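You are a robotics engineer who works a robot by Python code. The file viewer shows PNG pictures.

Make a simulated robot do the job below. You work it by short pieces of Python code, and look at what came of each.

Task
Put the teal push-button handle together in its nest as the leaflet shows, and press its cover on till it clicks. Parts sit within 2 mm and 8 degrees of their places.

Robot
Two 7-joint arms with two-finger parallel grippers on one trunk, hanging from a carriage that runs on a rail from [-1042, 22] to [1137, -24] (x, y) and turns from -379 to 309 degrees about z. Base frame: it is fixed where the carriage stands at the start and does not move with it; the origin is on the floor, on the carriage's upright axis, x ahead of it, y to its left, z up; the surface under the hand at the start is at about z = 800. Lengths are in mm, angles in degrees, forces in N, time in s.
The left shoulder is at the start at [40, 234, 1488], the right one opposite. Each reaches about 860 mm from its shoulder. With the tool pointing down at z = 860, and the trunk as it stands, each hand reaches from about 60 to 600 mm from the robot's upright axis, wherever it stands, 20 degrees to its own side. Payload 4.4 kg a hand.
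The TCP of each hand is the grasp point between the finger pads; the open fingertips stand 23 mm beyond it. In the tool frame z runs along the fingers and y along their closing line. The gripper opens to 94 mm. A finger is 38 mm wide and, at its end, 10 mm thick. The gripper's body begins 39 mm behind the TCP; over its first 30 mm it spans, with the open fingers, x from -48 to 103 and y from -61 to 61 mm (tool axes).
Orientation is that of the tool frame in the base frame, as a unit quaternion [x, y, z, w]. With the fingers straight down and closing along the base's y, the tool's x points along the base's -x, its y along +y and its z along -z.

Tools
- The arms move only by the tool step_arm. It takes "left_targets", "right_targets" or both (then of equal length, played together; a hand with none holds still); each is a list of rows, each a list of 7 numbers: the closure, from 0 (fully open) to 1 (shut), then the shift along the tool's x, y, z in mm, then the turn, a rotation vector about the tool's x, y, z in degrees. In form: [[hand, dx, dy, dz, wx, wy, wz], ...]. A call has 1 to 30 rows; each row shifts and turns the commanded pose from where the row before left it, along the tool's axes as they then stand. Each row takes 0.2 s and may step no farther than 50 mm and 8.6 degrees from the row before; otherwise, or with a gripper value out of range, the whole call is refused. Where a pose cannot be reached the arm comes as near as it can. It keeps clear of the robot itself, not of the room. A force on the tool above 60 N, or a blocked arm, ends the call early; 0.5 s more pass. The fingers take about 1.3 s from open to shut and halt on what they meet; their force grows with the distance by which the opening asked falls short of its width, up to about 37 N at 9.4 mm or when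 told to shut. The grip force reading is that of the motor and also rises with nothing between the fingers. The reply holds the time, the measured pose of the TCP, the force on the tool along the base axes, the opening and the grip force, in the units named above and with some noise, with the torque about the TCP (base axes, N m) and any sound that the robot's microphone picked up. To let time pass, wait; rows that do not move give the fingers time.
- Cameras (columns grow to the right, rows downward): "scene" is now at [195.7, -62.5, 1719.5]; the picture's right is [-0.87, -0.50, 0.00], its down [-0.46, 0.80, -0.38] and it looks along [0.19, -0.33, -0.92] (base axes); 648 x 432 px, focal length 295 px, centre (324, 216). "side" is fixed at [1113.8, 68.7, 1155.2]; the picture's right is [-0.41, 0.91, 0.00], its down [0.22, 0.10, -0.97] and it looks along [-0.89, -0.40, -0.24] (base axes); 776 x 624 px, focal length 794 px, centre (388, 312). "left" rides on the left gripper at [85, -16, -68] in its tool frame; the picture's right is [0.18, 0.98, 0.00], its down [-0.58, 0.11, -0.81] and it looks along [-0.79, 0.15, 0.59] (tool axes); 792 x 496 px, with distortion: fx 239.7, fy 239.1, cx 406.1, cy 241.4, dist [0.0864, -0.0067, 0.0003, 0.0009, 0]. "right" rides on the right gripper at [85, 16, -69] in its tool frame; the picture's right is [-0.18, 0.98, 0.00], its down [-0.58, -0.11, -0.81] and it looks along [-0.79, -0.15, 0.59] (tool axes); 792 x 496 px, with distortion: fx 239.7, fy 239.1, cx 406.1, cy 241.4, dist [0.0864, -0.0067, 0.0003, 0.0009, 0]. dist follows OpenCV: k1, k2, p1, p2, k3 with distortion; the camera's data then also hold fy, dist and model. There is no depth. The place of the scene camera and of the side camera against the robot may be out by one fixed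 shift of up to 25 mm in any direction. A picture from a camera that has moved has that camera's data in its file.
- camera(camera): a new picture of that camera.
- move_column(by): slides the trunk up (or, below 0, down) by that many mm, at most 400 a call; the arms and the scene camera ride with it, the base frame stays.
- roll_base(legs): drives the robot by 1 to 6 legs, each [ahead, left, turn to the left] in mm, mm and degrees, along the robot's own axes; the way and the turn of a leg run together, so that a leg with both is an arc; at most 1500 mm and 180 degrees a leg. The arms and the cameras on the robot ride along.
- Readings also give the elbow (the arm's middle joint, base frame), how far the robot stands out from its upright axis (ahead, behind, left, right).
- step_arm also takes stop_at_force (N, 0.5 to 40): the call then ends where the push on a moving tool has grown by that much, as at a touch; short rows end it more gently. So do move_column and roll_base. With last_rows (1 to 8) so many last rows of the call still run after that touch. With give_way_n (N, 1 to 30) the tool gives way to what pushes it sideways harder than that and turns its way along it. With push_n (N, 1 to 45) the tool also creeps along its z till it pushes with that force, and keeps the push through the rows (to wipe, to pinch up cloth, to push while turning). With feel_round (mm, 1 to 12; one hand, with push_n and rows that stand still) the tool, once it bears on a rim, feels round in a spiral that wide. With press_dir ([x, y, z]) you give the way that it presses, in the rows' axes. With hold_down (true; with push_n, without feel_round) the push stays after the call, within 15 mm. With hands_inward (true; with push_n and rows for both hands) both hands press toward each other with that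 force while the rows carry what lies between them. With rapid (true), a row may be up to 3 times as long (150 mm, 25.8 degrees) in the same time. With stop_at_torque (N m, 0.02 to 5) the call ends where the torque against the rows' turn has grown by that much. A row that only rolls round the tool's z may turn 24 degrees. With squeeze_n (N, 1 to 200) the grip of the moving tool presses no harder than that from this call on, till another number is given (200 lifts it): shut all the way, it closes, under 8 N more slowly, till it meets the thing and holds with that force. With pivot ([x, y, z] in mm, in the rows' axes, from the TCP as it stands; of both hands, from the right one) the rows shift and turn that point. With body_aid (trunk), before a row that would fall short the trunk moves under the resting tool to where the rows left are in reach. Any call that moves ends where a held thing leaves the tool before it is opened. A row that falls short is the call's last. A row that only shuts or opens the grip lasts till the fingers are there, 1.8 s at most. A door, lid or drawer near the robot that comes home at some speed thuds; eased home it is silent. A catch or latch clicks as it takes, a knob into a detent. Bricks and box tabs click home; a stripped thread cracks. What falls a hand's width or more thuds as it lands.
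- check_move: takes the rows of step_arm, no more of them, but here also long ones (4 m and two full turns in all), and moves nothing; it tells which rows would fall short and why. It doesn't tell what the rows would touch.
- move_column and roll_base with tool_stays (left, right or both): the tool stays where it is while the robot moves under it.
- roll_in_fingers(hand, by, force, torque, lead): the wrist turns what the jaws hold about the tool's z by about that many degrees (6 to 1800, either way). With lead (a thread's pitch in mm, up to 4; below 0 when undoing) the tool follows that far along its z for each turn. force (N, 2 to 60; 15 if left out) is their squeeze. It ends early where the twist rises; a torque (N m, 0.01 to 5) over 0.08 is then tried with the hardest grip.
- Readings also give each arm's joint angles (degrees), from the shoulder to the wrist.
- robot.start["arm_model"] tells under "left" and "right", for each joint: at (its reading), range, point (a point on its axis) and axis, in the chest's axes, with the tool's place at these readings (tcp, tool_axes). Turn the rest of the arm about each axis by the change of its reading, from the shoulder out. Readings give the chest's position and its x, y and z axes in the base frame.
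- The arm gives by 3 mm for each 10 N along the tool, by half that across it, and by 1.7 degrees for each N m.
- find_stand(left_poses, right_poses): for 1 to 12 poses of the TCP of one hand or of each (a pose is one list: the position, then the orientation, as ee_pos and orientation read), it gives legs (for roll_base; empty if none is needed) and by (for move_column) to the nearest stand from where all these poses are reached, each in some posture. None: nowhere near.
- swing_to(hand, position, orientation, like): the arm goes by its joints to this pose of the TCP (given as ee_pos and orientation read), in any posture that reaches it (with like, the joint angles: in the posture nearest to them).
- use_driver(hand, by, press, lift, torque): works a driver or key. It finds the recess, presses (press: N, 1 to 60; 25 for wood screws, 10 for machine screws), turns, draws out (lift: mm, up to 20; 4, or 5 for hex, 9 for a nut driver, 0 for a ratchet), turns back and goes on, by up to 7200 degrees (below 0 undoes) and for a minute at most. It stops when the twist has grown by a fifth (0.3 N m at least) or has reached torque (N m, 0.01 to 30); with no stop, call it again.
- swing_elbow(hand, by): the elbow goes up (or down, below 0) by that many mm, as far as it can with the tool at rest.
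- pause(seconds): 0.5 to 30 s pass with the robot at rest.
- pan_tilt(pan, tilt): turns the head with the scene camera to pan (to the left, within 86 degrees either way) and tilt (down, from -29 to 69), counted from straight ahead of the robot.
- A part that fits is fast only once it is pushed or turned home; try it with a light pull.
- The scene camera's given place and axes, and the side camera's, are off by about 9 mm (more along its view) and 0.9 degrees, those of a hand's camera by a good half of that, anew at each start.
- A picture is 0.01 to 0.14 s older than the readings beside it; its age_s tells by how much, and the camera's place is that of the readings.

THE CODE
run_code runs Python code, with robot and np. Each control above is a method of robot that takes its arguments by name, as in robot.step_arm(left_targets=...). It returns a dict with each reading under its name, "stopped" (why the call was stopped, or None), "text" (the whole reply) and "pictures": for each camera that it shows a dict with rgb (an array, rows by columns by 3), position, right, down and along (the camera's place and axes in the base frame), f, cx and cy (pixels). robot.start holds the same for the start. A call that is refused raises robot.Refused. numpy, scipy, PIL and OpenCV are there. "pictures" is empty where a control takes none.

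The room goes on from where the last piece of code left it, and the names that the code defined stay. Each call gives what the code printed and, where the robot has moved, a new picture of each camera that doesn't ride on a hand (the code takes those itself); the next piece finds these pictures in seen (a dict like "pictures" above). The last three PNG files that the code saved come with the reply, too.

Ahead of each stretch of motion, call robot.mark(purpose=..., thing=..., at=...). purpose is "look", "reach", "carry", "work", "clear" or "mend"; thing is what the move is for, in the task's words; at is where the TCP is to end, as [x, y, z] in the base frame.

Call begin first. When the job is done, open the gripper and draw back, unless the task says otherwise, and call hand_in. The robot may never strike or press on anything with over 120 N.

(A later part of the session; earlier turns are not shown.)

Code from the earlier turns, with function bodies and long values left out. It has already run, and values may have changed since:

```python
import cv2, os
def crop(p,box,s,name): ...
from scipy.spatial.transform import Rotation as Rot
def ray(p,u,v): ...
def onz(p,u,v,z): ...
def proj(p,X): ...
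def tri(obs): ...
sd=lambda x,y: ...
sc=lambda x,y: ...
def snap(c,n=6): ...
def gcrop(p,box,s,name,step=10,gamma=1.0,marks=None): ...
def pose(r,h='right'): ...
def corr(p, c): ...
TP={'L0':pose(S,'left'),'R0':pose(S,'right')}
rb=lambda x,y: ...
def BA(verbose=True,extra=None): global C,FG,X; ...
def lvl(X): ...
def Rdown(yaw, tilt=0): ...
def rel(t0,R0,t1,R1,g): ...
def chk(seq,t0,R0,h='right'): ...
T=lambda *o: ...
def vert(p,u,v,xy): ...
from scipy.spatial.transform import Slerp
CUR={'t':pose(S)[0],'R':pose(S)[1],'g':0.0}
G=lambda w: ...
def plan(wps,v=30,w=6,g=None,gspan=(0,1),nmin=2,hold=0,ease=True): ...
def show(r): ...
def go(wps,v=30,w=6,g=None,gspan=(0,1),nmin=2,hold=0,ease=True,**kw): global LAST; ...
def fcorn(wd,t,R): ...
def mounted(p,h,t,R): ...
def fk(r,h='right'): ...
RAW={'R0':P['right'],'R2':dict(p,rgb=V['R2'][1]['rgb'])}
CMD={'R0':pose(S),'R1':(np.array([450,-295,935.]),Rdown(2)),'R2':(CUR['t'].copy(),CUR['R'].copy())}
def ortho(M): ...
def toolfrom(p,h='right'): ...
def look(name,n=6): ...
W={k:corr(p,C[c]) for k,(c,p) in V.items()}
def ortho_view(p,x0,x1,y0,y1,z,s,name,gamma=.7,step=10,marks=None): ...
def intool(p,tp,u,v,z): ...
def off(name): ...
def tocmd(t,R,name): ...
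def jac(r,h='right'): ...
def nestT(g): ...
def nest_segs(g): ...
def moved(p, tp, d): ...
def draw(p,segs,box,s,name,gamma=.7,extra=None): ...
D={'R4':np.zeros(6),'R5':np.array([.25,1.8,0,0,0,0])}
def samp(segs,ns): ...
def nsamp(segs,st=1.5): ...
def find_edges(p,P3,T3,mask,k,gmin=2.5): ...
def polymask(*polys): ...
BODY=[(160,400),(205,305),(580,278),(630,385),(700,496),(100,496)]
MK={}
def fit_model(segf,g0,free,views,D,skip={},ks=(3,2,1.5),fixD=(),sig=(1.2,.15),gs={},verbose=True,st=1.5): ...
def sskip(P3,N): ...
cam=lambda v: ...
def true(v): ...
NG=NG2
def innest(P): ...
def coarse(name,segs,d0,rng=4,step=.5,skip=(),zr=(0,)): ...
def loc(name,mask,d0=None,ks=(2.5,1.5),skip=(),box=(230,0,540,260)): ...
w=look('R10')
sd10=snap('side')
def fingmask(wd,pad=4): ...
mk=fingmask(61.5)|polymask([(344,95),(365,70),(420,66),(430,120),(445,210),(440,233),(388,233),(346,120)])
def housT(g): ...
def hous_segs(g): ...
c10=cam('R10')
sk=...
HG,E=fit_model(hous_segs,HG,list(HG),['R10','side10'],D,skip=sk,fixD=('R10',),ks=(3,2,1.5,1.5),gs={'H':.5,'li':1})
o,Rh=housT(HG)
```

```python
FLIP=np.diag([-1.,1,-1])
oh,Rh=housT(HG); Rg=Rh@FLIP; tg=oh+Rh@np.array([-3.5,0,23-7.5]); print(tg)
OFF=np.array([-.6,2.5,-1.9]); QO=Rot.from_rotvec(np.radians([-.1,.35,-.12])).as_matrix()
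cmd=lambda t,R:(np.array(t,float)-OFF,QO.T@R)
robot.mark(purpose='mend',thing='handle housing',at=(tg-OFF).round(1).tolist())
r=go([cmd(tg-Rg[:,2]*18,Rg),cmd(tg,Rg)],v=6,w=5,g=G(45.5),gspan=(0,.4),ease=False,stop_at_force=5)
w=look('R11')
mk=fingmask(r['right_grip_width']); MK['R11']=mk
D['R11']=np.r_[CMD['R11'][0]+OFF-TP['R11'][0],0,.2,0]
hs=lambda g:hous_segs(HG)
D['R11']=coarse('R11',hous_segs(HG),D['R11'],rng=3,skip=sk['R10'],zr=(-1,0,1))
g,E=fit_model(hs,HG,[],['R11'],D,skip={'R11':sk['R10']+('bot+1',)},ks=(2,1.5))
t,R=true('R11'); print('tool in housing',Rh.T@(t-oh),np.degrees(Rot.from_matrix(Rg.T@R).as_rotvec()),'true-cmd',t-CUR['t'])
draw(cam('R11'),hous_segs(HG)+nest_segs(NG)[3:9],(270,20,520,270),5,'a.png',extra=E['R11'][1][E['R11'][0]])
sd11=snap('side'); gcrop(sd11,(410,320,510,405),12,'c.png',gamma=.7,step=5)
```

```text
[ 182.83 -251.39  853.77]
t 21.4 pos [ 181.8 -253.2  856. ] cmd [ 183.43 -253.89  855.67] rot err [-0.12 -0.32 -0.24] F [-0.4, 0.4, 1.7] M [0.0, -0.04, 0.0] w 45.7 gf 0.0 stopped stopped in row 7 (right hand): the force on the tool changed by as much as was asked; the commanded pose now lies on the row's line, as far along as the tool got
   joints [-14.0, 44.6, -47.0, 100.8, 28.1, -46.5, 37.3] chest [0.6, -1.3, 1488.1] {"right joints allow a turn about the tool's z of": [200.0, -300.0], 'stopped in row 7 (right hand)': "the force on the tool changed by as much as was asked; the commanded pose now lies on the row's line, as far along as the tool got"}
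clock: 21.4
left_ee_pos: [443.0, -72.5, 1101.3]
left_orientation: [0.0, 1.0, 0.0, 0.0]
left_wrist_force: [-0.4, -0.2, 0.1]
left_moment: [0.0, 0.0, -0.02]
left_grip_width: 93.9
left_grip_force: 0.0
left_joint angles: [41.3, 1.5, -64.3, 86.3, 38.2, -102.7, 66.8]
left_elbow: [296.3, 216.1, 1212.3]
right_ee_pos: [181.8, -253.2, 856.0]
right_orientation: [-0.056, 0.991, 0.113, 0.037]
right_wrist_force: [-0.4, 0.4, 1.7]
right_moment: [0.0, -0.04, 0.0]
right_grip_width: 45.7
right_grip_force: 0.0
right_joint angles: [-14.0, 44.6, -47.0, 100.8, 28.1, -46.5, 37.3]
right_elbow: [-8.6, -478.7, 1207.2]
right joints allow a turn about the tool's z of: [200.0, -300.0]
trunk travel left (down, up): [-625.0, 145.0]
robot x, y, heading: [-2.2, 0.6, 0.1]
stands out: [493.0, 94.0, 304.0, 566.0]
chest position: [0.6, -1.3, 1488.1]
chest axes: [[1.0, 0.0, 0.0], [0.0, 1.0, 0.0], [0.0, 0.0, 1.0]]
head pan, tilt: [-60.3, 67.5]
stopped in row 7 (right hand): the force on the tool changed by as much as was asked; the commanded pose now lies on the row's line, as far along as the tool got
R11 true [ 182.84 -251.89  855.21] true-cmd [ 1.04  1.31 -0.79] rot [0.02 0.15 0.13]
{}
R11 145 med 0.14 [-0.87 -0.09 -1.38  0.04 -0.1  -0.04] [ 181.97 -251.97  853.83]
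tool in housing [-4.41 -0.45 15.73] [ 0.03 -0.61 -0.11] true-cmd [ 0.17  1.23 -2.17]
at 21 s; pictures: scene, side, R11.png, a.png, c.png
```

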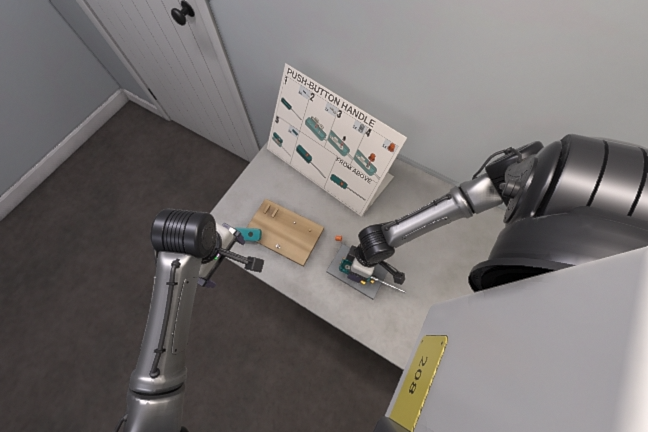

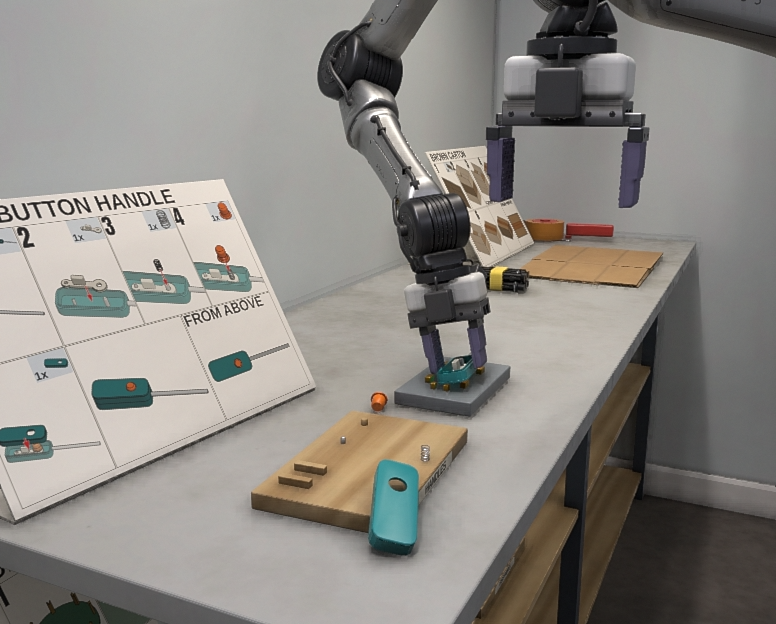

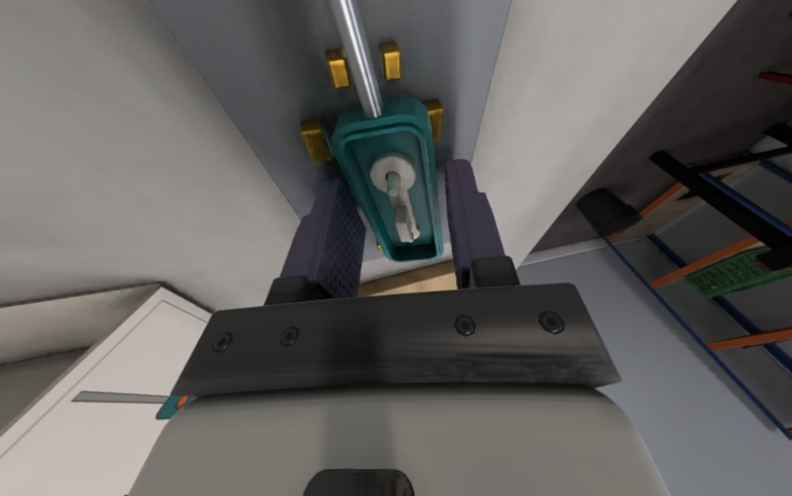

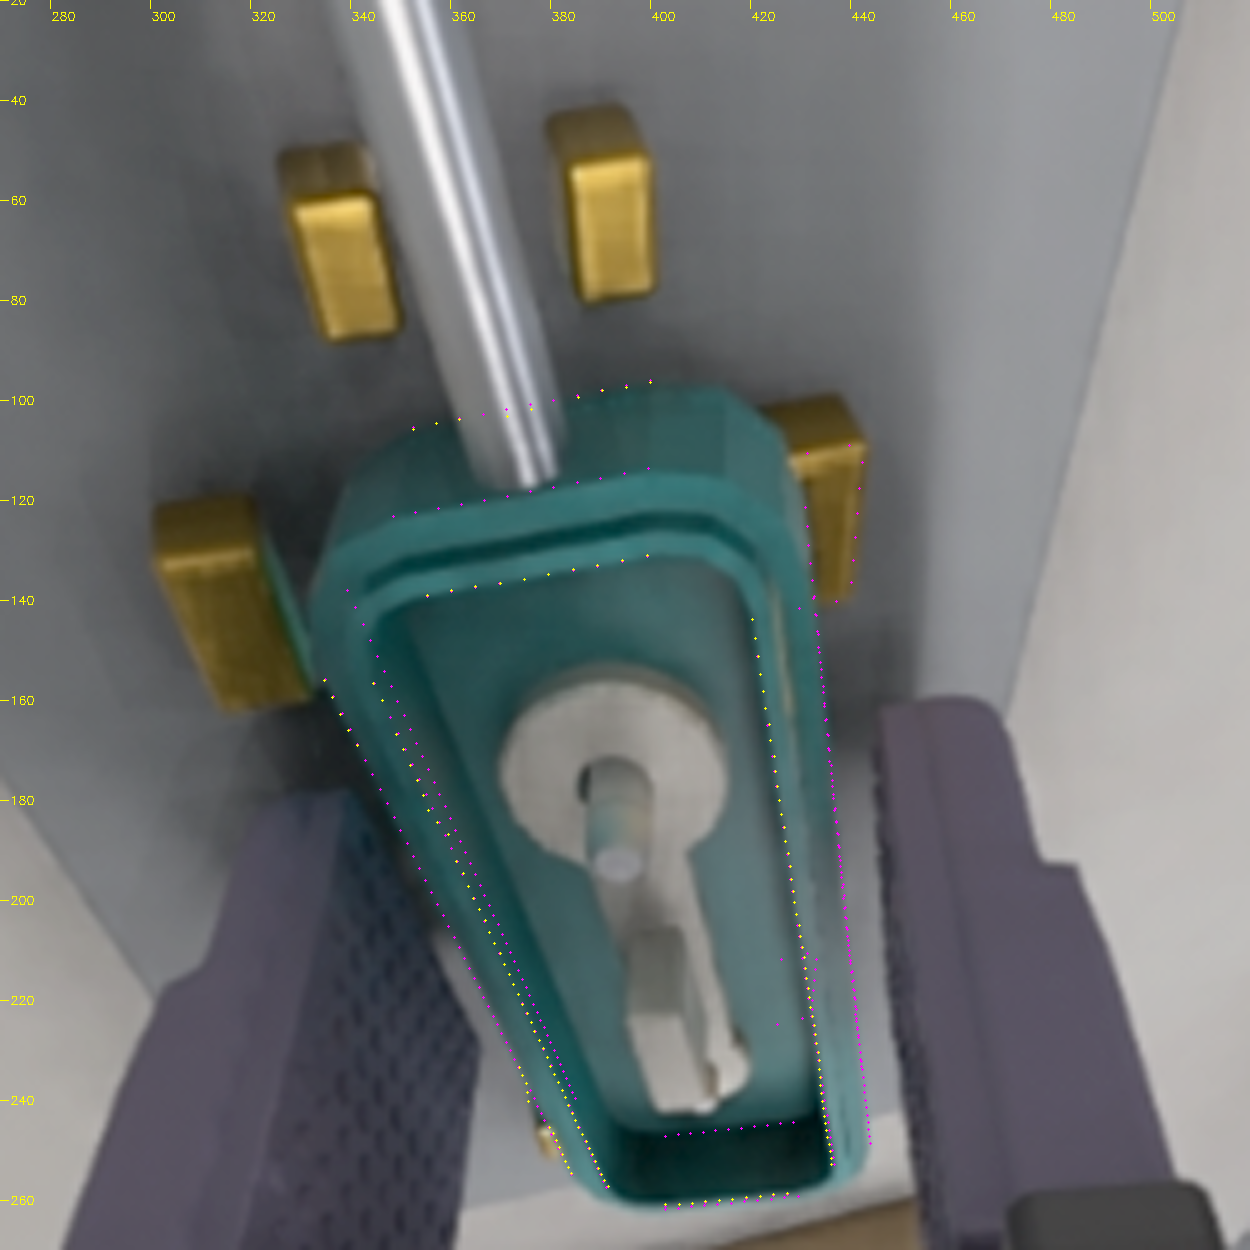

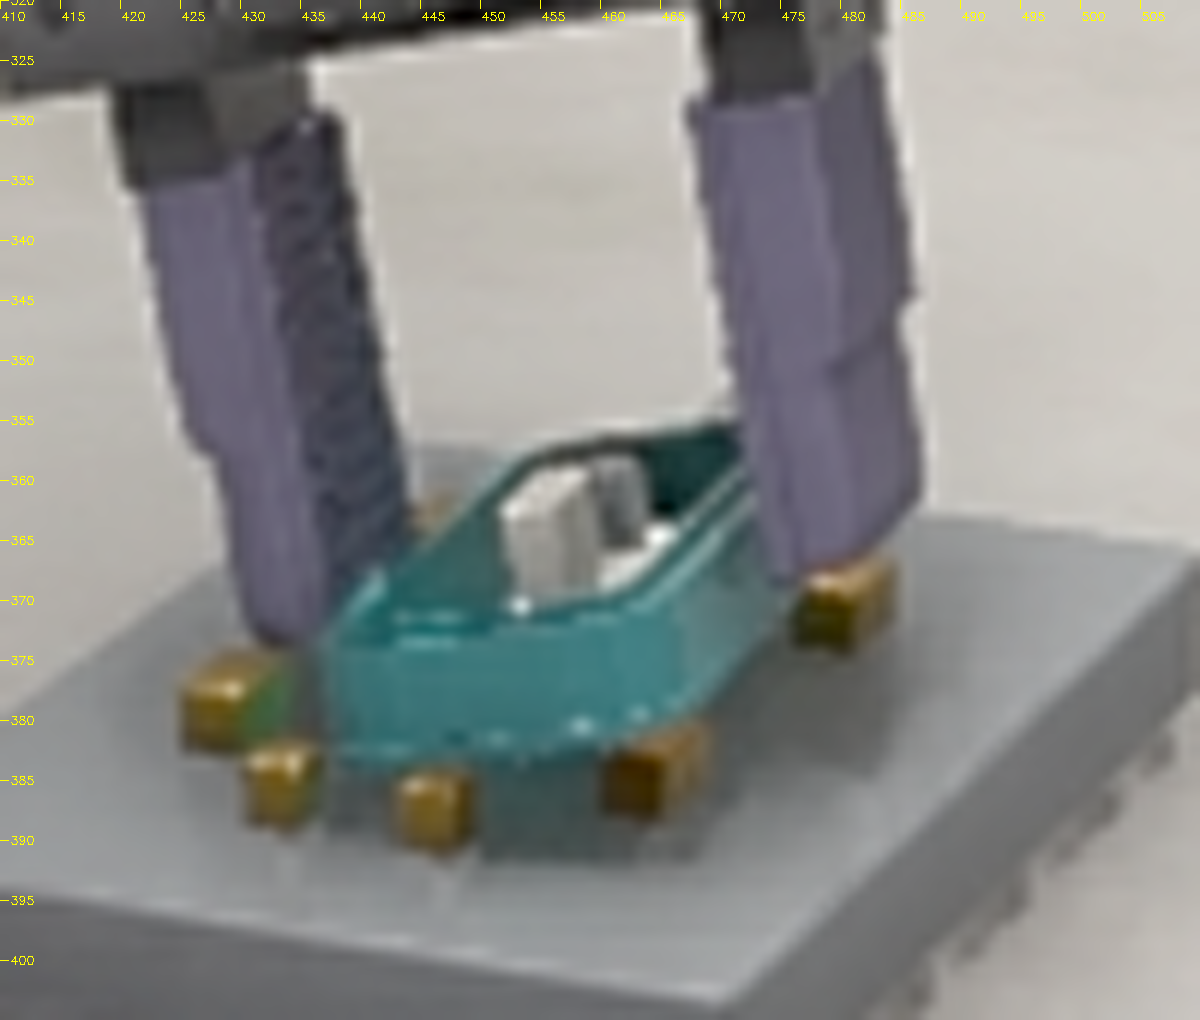

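```python
CUR['t'],CUR['R']=cmd(tg+[0,0,.2],Rg)
robot.mark(purpose='mend',thing='handle housing',at=[177.5,-254.7,861.5])
r=robot.step_arm(right_targets=[[1,0,0,0,0,0,0]],squeeze_n=20); LAST=r; CUR['g']=1.0; show(r)
w=look('R12'); gcrop(w,(270,20,520,270),5,'b.png',gamma=.7,step=20)
```

```text
t 22.6 pos [ 181.6 -253.   856.1] cmd [ 183.43 -253.89  855.87] rot err [-0.12 -0.32 -0.24] F [0.1, -0.7, 0.1] M [0.02, -0.01, -0.01] w 37.1 gf 17.4 stopped None
   joints [-14.0, 44.6, -47.0, 100.8, 28.0, -46.5, 37.4] chest [0.6, -1.3, 1488.1] {'left_mean force': [-0.07, 0.05, -0.16], 'right_mean force': [-0.13, -0.08, 0.09], "right joints allow a turn about the tool's z of": [200.0, -300.0]}
R12 true [ 182.65 -251.61  855.21] true-cmd [-0.79  2.28 -0.66] rot [-0.13 -0.17 -0.1 ]
at 23 s; pictures: scene, side, R12.png, b.png
```

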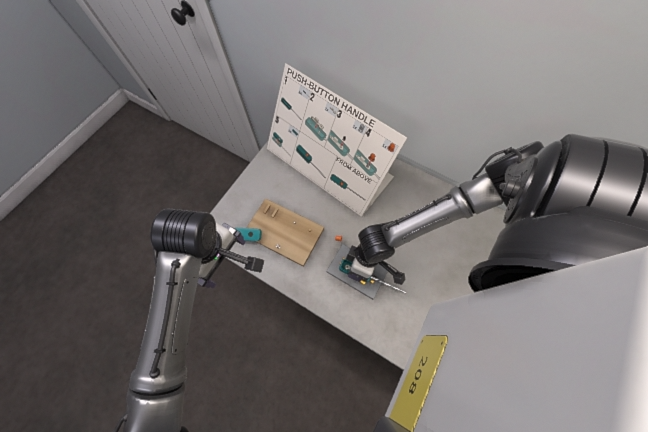

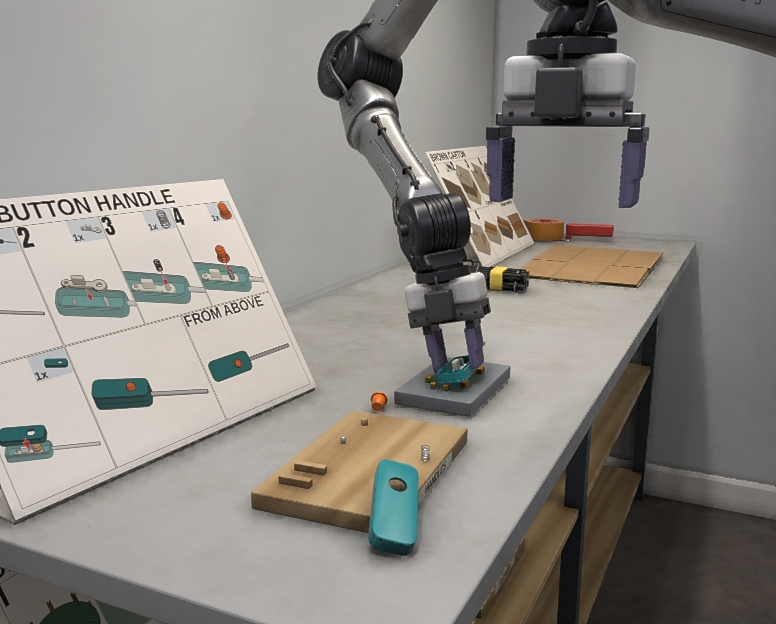

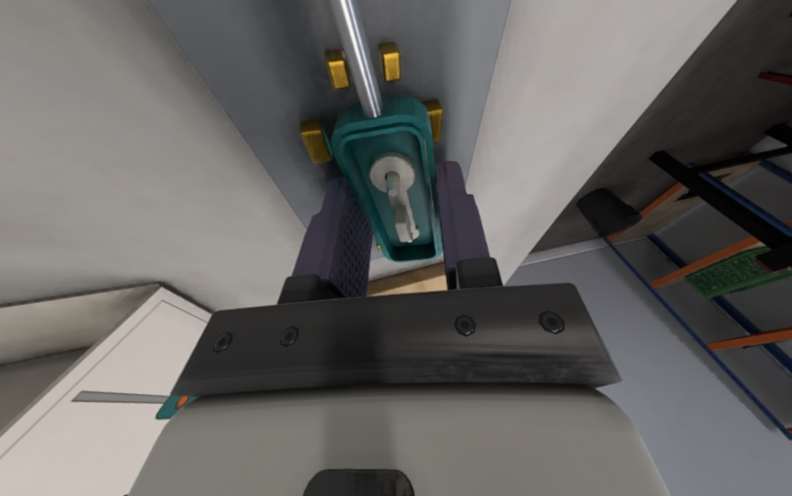

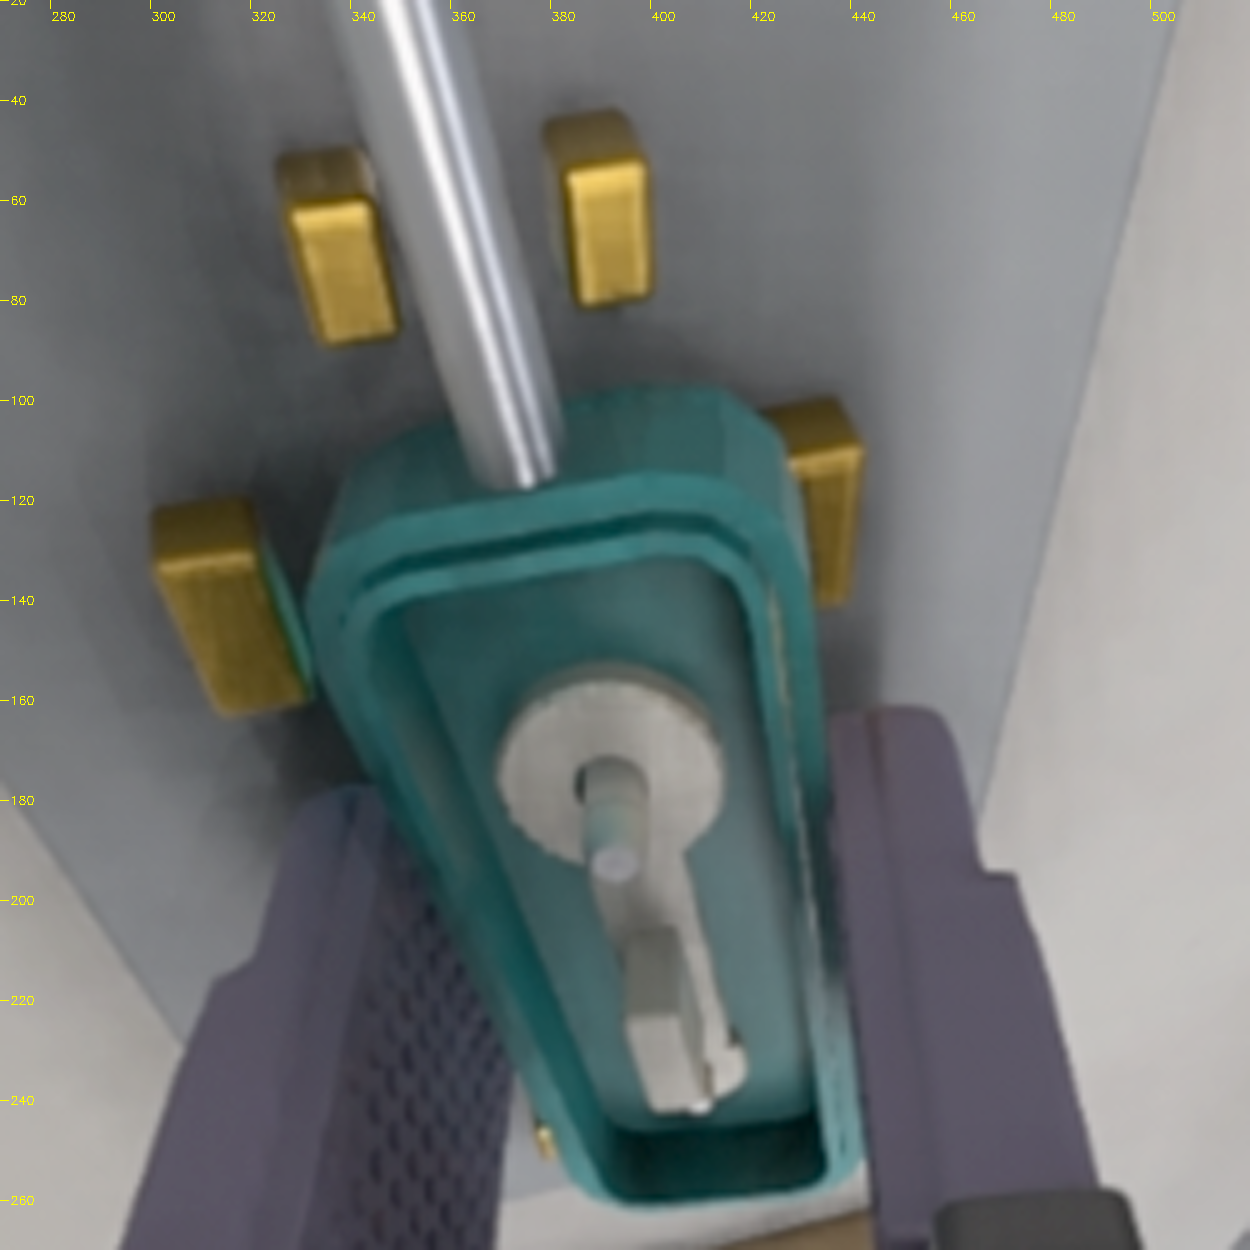

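```python
t11,R11=true('R11'); tH=np.array([-4.4,-.1,15.7]); RH=Rh.T@R11
on,Rn_=nestT(NG)
def tool_for_housing(z): return on+[0,0,z]+Rn_@tH,Rn_@RH
t1,R1=tool_for_housing(832.75+11.5); print(t1)
c1=cmd(t1,R1)
mid=Slerp([0,1],Rot.from_matrix([CUR['R'],c1[1]]))
r=go([(CUR['t']+[0,0,5],mid(.12).as_matrix()),(np.array([180.5,-254.3,863.5]),mid(.6).as_matrix()),c1],v=5,w=3,stop_at_force=8)
w=look('R13')
gcrop(w,(270,20,520,270),5,'b.png',gamma=.7,step=20)
sd11=snap('side'); gcrop(sd11,(410,320,510,405),12,'c.png',gamma=.7,step=5)
```

```text
[ 176.87 -252.3   859.95]
t 24.6 pos [ 176.2 -253.4  861.6] cmd [ 177.47 -254.8   861.85] rot err [-0.18  0.16  0.21] F [-0.4, -0.3, 0.5] M [-0.01, 0.01, 0.01] w 37.1 gf 17.6 stopped None
   joints [-15.5, 39.7, -44.5, 103.6, 15.4, -63.9, 49.9] chest [0.6, -1.2, 1488.1] {"right joints allow a turn about the tool's z of": [170.0, -300.0]}
R13 true [ 177.44 -253.56  861.59] true-cmd [-0.02  1.24 -0.26] rot [-0.15  0.04  0.18]
at 25 s; pictures: scene, side, R13.png, b.png, c.png
```

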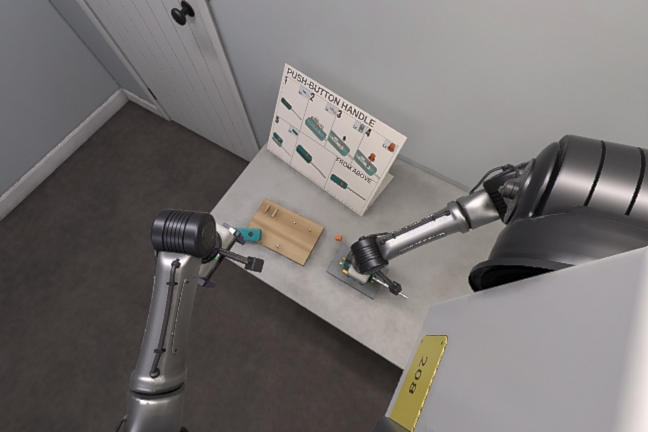

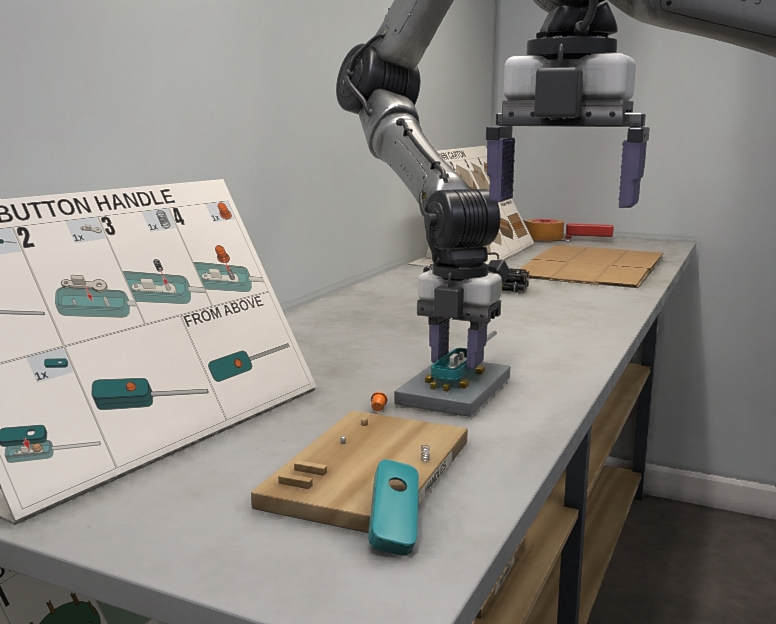

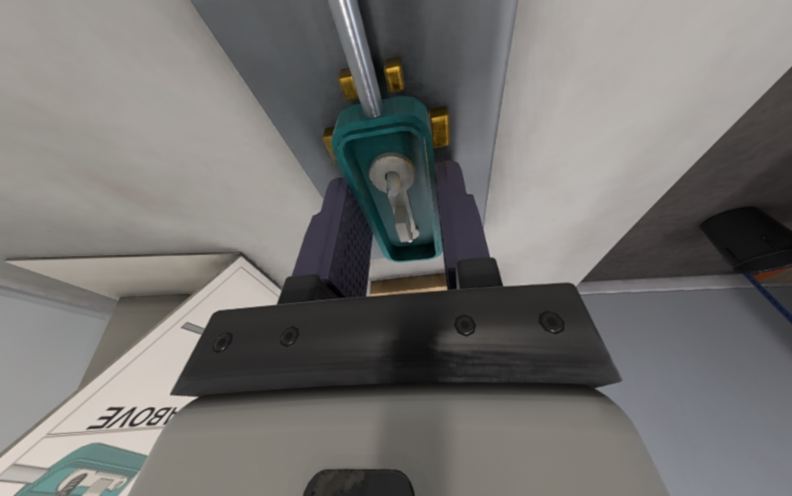

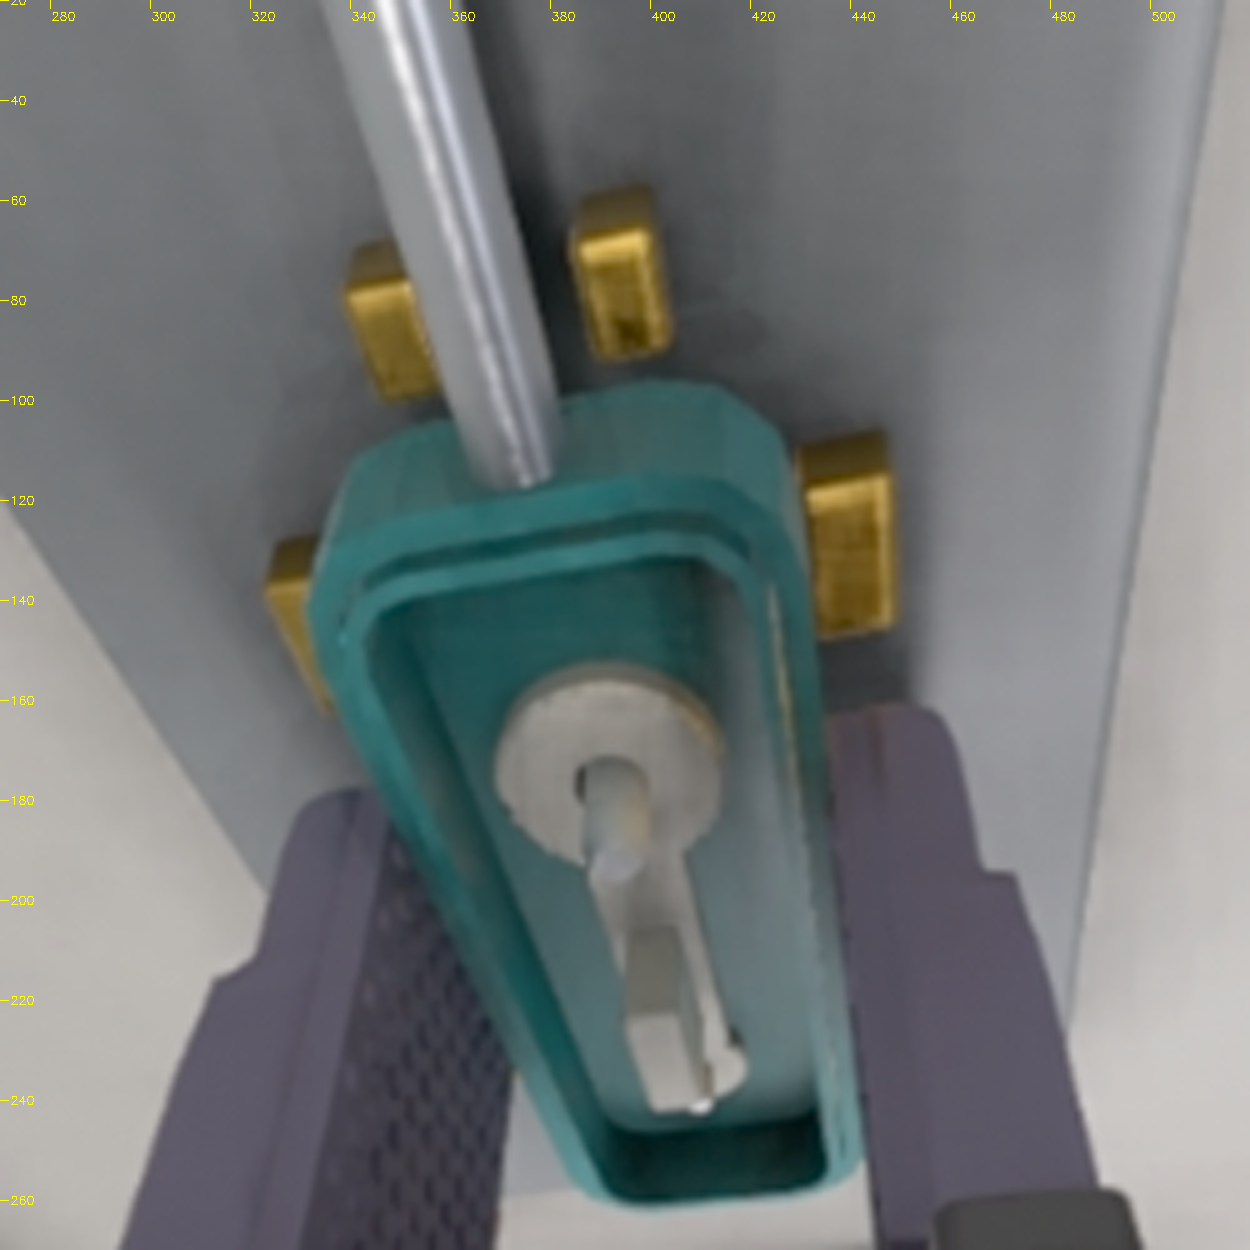

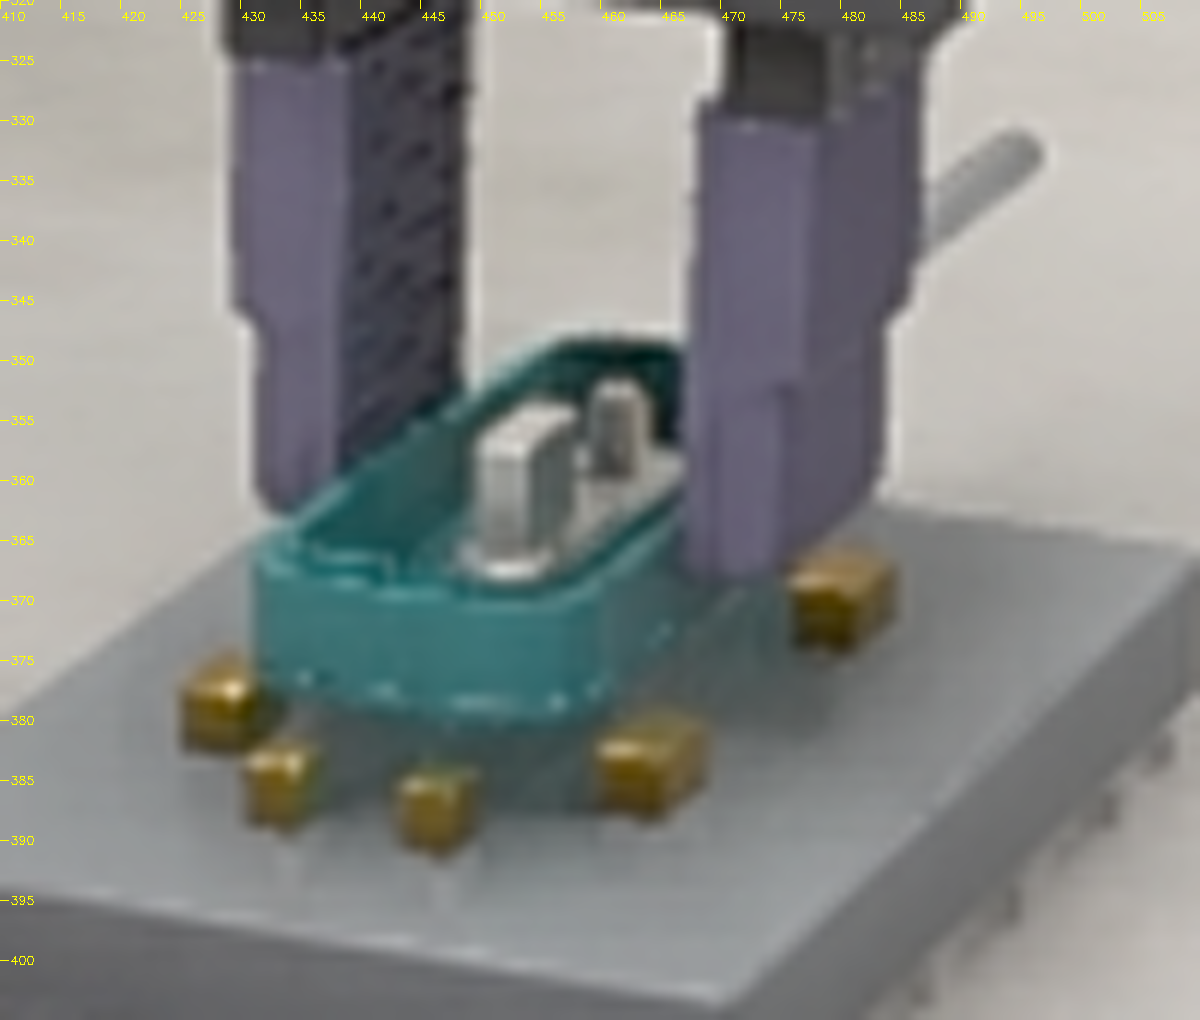

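```python
_nest0=nest_segs
def nest_segs(g):
    s=_nest0(g); o,R=nestT(g)
    def add(n,a,b): s.append((n,o+R@np.array(a,float),o+R@np.array(b,float)))
    for sg in(1,-1):
        add('blkend',(g['e1'],sg*7.3,g['zb']),(g['e1'],sg*10.4,g['zb']))
        add('blkend2',(g['e2'],sg*7.3,g['zb']),(g['e2'],sg*10.4,g['zb']))
        add('eblk',(g['e1']-1,sg*g['eo'],g['zb']),(g['e2']+1,sg*g['eo'],g['zb']))
    return s
NG.update(e1=-48.9,e2=-55.9,eo=11.2)
MK['R10']=fingmask(61.5)|polymask([(344,95),(365,70),(420,66),(430,120),(445,210),(440,233),(388,233),(346,120)])
NG,E=fit_model(nest_segs,NG,['e1','e2','eo'],['R6','R7','R10'],D,fixD=('R6','R7','R10'),skip={'R10':('lip','lipend','out')},ks=(2.5,1.5))
mk=fingmask(37)|polymask([(328,140),(338,105),(360,98),(330,0),(362,0),(384,94),(420,94),(432,110),(447,262),(385,266)])
t,R=loc('R13',mk,skip=('lip','lipend','out'))
HG2=dict(hx=181.3,hy=-252.3,hz=844.2,yaw=-1.59,pit=0,rol=0,li=43.5,H=15.0)
Rq=R@RH.T; oq=t-Rq@tH; HG2.update(zip(['hx','hy','hz'],oq)); HG2.update(zip(['yaw','pit','rol'],Rot.from_matrix(Rq).as_euler('ZYX',degrees=True))); print(HG2)
MK['R13']=fingmask(37,1); W['side13']=corr(sd11,C['side']); MK['side13']=None
def sk13(P3,N): return ~np.isin(N,['bend+1','end-1','lip-1'])
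HG2,E=fit_model(hous_segs,HG2,['hx','hy','hz','yaw','pit','rol'],['R13'],D,skip={'R13':('bot-1','oend+1','bend+1','bot+1','out+1','bend-1')},fixD=('R13',),ks=(2,1.5),gs=dict(hz=.7,pit=.7,rol=.5))
print(innest(housT(HG2)[0]))
draw(cam('R13'),hous_segs(HG2),(310,70,480,270),6,'a.png',extra=E['R13'][1][E['R13'][0]])
draw(W['side13'],hous_segs(HG2),(420,340,495,395),14,'b.png')
```

```text
{'e1': -48.99, 'e2': -55.84, 'eo': 10.83}
R6 325 med 0.1 [-1.54 -0.03 -1.63 -0.12  0.29 -0.01] [ 190.66 -252.55  869.17]
R7 325 med 0.09 [-0.67  1.84 -1.15 -0.03  0.25 -0.05] [ 190.85 -252.65  855.02]
R10 173 med 0.1 [-0.63  1.68 -1.98 -0.03  0.25  0.08] [ 178.79 -246.2   888.7 ]
{}
R13 141 med 0.06 [-1.28  1.98 -1.6   0.01  0.11 -0.  ] [ 176.16 -251.58  859.99]
  true-cmd [-1.31  3.22 -1.86] true-read [-0.04  1.82 -1.61] rot vs nest [-0.09 -0.8   0.41]
{'hx': np.float64(180.6154161779285), 'hy': np.float64(-251.58963821295646), 'hz': np.float64(844.3034255343202), 'yaw': np.float64(-1.2910806671989), 'pit': np.float64(-0.19615169797975732), 'rol': np.float64(-0.03635013825124182), 'li': 43.5, 'H': 15.0}
{'hx': 180.39, 'hy': -251.49, 'hz': 844.46, 'yaw': -1.73, 'pit': 0.04, 'rol': 0.03}
R13 127 med 0.18 [-1.28  1.98 -1.6   0.01  0.11 -0.  ] [ 176.16 -251.58  859.99]
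[ -0.9    0.81 844.46]
at 25 s; pictures: fit.png, a.png, b.png
```

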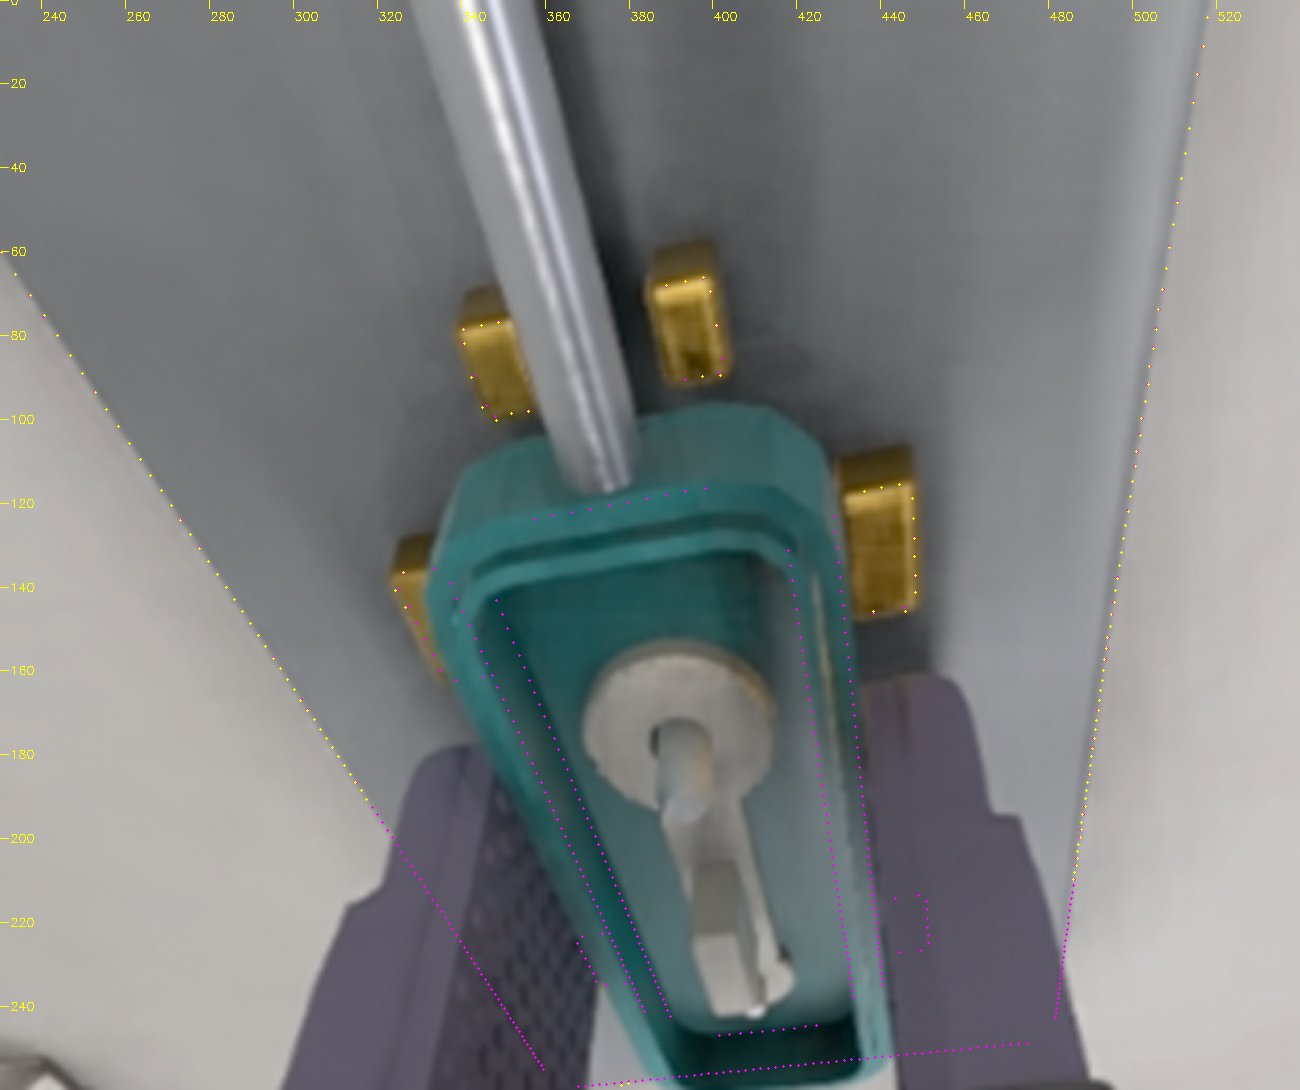

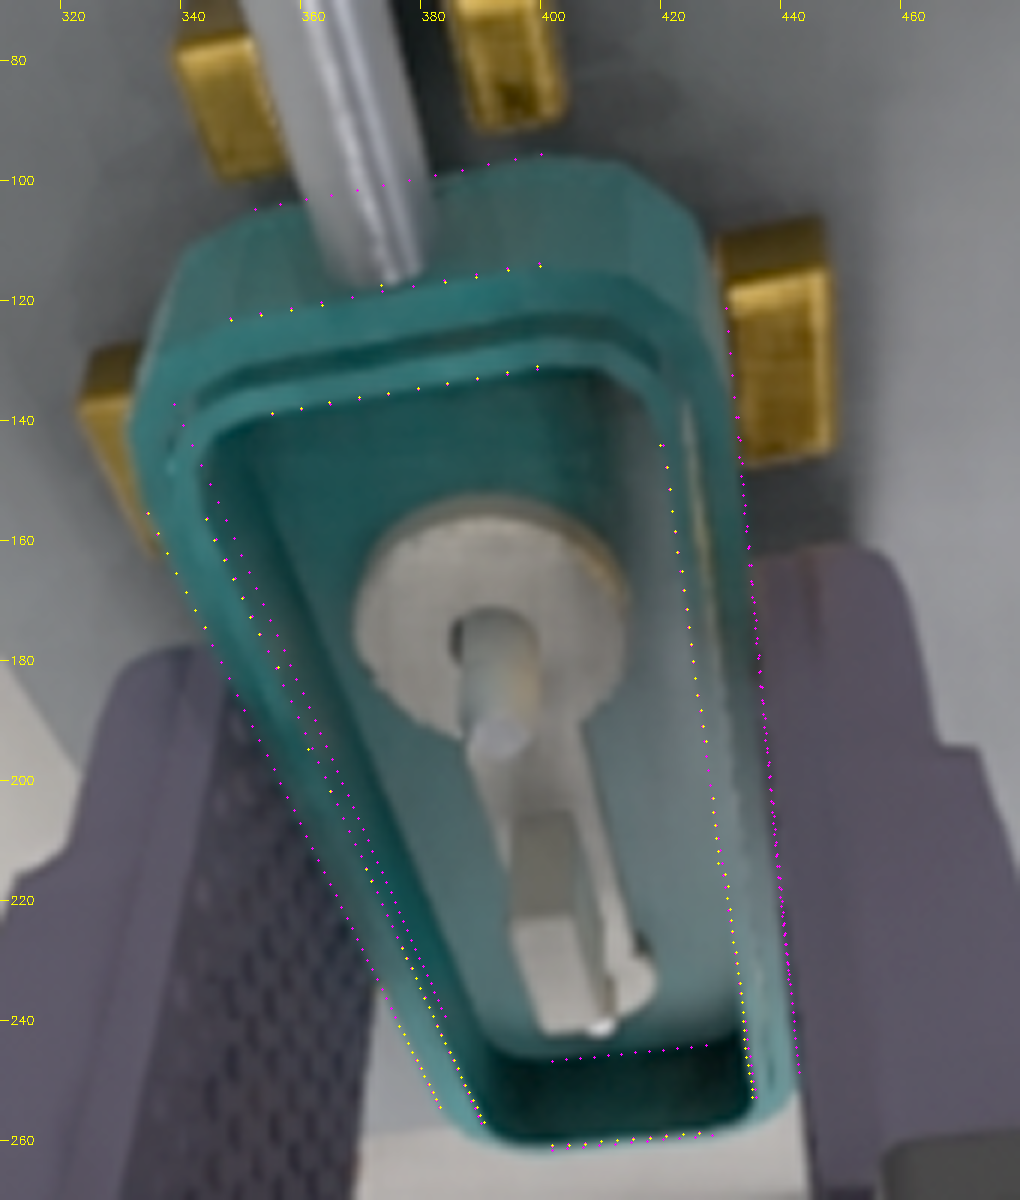

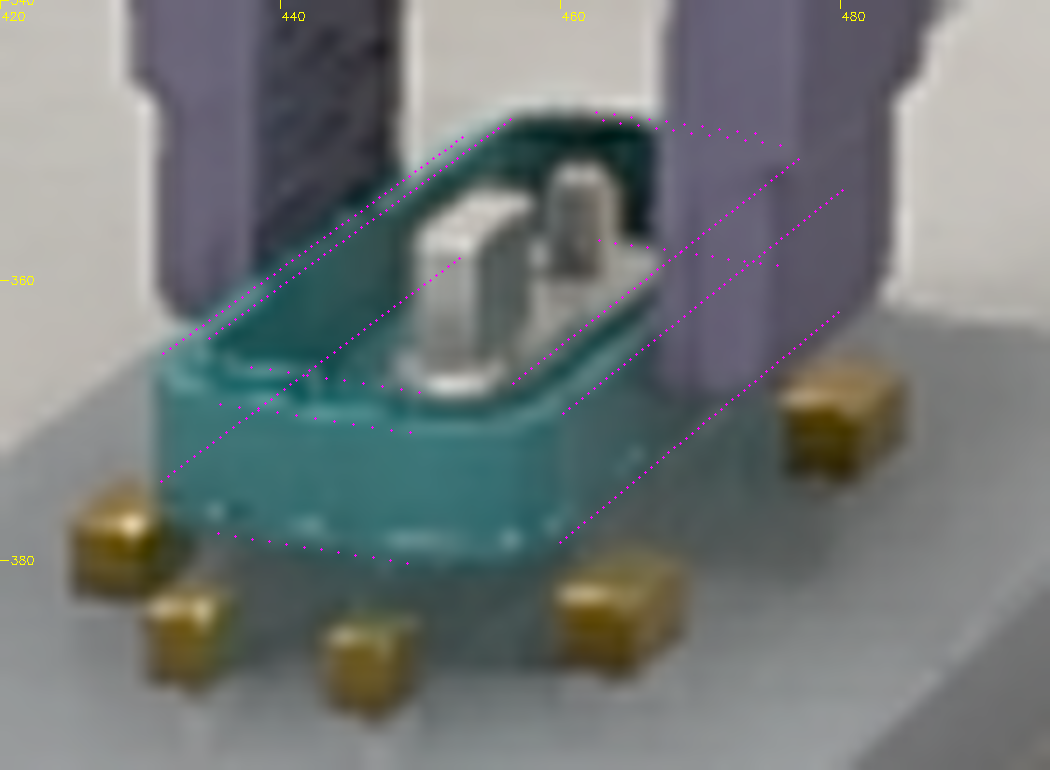

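```python
robot.mark(purpose='mend',thing='handle housing',at=[178.3,-255.6,850])
c0=CUR['t'].copy(); Rc=CUR['R'].copy()
r=go([(c0+[.8,-.8,-1.8],Rc),(c0+[.8,-.8,-12.8],Rc)],v=1.6,ease=False,stop_at_force=4)
w=look('R14')
t,R=loc('R14',mk,skip=('lip','lipend','out'))
print(innest(t-R@RH.T@tH))
sd11=snap('side'); gcrop(sd11,(410,320,510,405),12,'c.png',gamma=.7,step=5)
```

```text
t 26.0 pos [ 179.2 -254.7  858.4] cmd [ 178.27 -255.6   849.05] rot err [-0.18  0.04  0.21] F [-0.2, -0.7, 0.9] M [-0.04, 0.01, -0.01] w 37.1 gf 18.0 stopped stopped in row 5 (right hand): the force on the tool changed by as much as was asked; the commanded pose now lies on the row's line, as far along as the tool got
   joints [-15.2, 39.6, -44.5, 102.7, 15.6, -63.4, 49.5] chest [0.6, -1.3, 1488.1] {"right joints allow a turn about the tool's z of": [170.0, -300.0], 'stopped in row 5 (right hand)': "the force on the tool changed by as much as was asked; the commanded pose now lies on the row's line, as far along as the tool got"}
clock: 26.0
left_ee_pos: [443.0, -72.5, 1101.3]
left_orientation: [0.0, 1.0, 0.0, 0.0]
left_wrist_force: [-0.4, 0.2, -0.6]
left_moment: [-0.02, 0.05, -0.01]
left_grip_width: 93.9
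left_grip_force: 0.0
left_joint angles: [41.3, 1.5, -64.3, 86.3, 38.2, -102.7, 66.8]
left_elbow: [296.3, 216.1, 1212.3]
right_ee_pos: [179.2, -254.7, 858.4]
right_orientation: [0.01, 1.0, -0.001, 0.008]
right_wrist_force: [-0.2, -0.7, 0.9]
right_moment: [-0.04, 0.01, -0.01]
right_grip_width: 37.1
right_grip_force: 18.0
right_joint angles: [-15.2, 39.6, -44.5, 102.7, 15.6, -63.4, 49.5]
right_elbow: [-18.0, -455.7, 1190.2]
right joints allow a turn about the tool's z of: [170.0, -300.0]
trunk travel left (down, up): [-625.0, 145.0]
robot x, y, heading: [-2.2, 0.6, 0.1]
stands out: [493.0, 94.0, 304.0, 540.0]
chest position: [0.6, -1.3, 1488.1]
chest axes: [[1.0, 0.0, 0.0], [0.0, 1.0, 0.0], [0.0, 0.0, 1.0]]
head pan, tilt: [-60.3, 67.5]
stopped in row 5 (right hand): the force on the tool changed by as much as was asked; the commanded pose now lies on the row's line, as far along as the tool got
R14 true [ 180.23 -255.39  857.96] true-cmd [ 1.03 -0.69 -0.44] rot [0.04 0.02 0.  ]
{}
R14 151 med 0.08 [-2.07  2.1  -1.49 -0.04  0.16 -0.03] [ 178.16 -253.29  856.47]
  true-cmd [-1.04  1.41 -1.93] true-read [-1.04  1.41 -1.93] rot vs nest [-0.13 -0.73  0.42]
[  1.36  -0.95 840.78]
at 26 s; pictures: scene, side, R14.png, fit.png, c.png
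```

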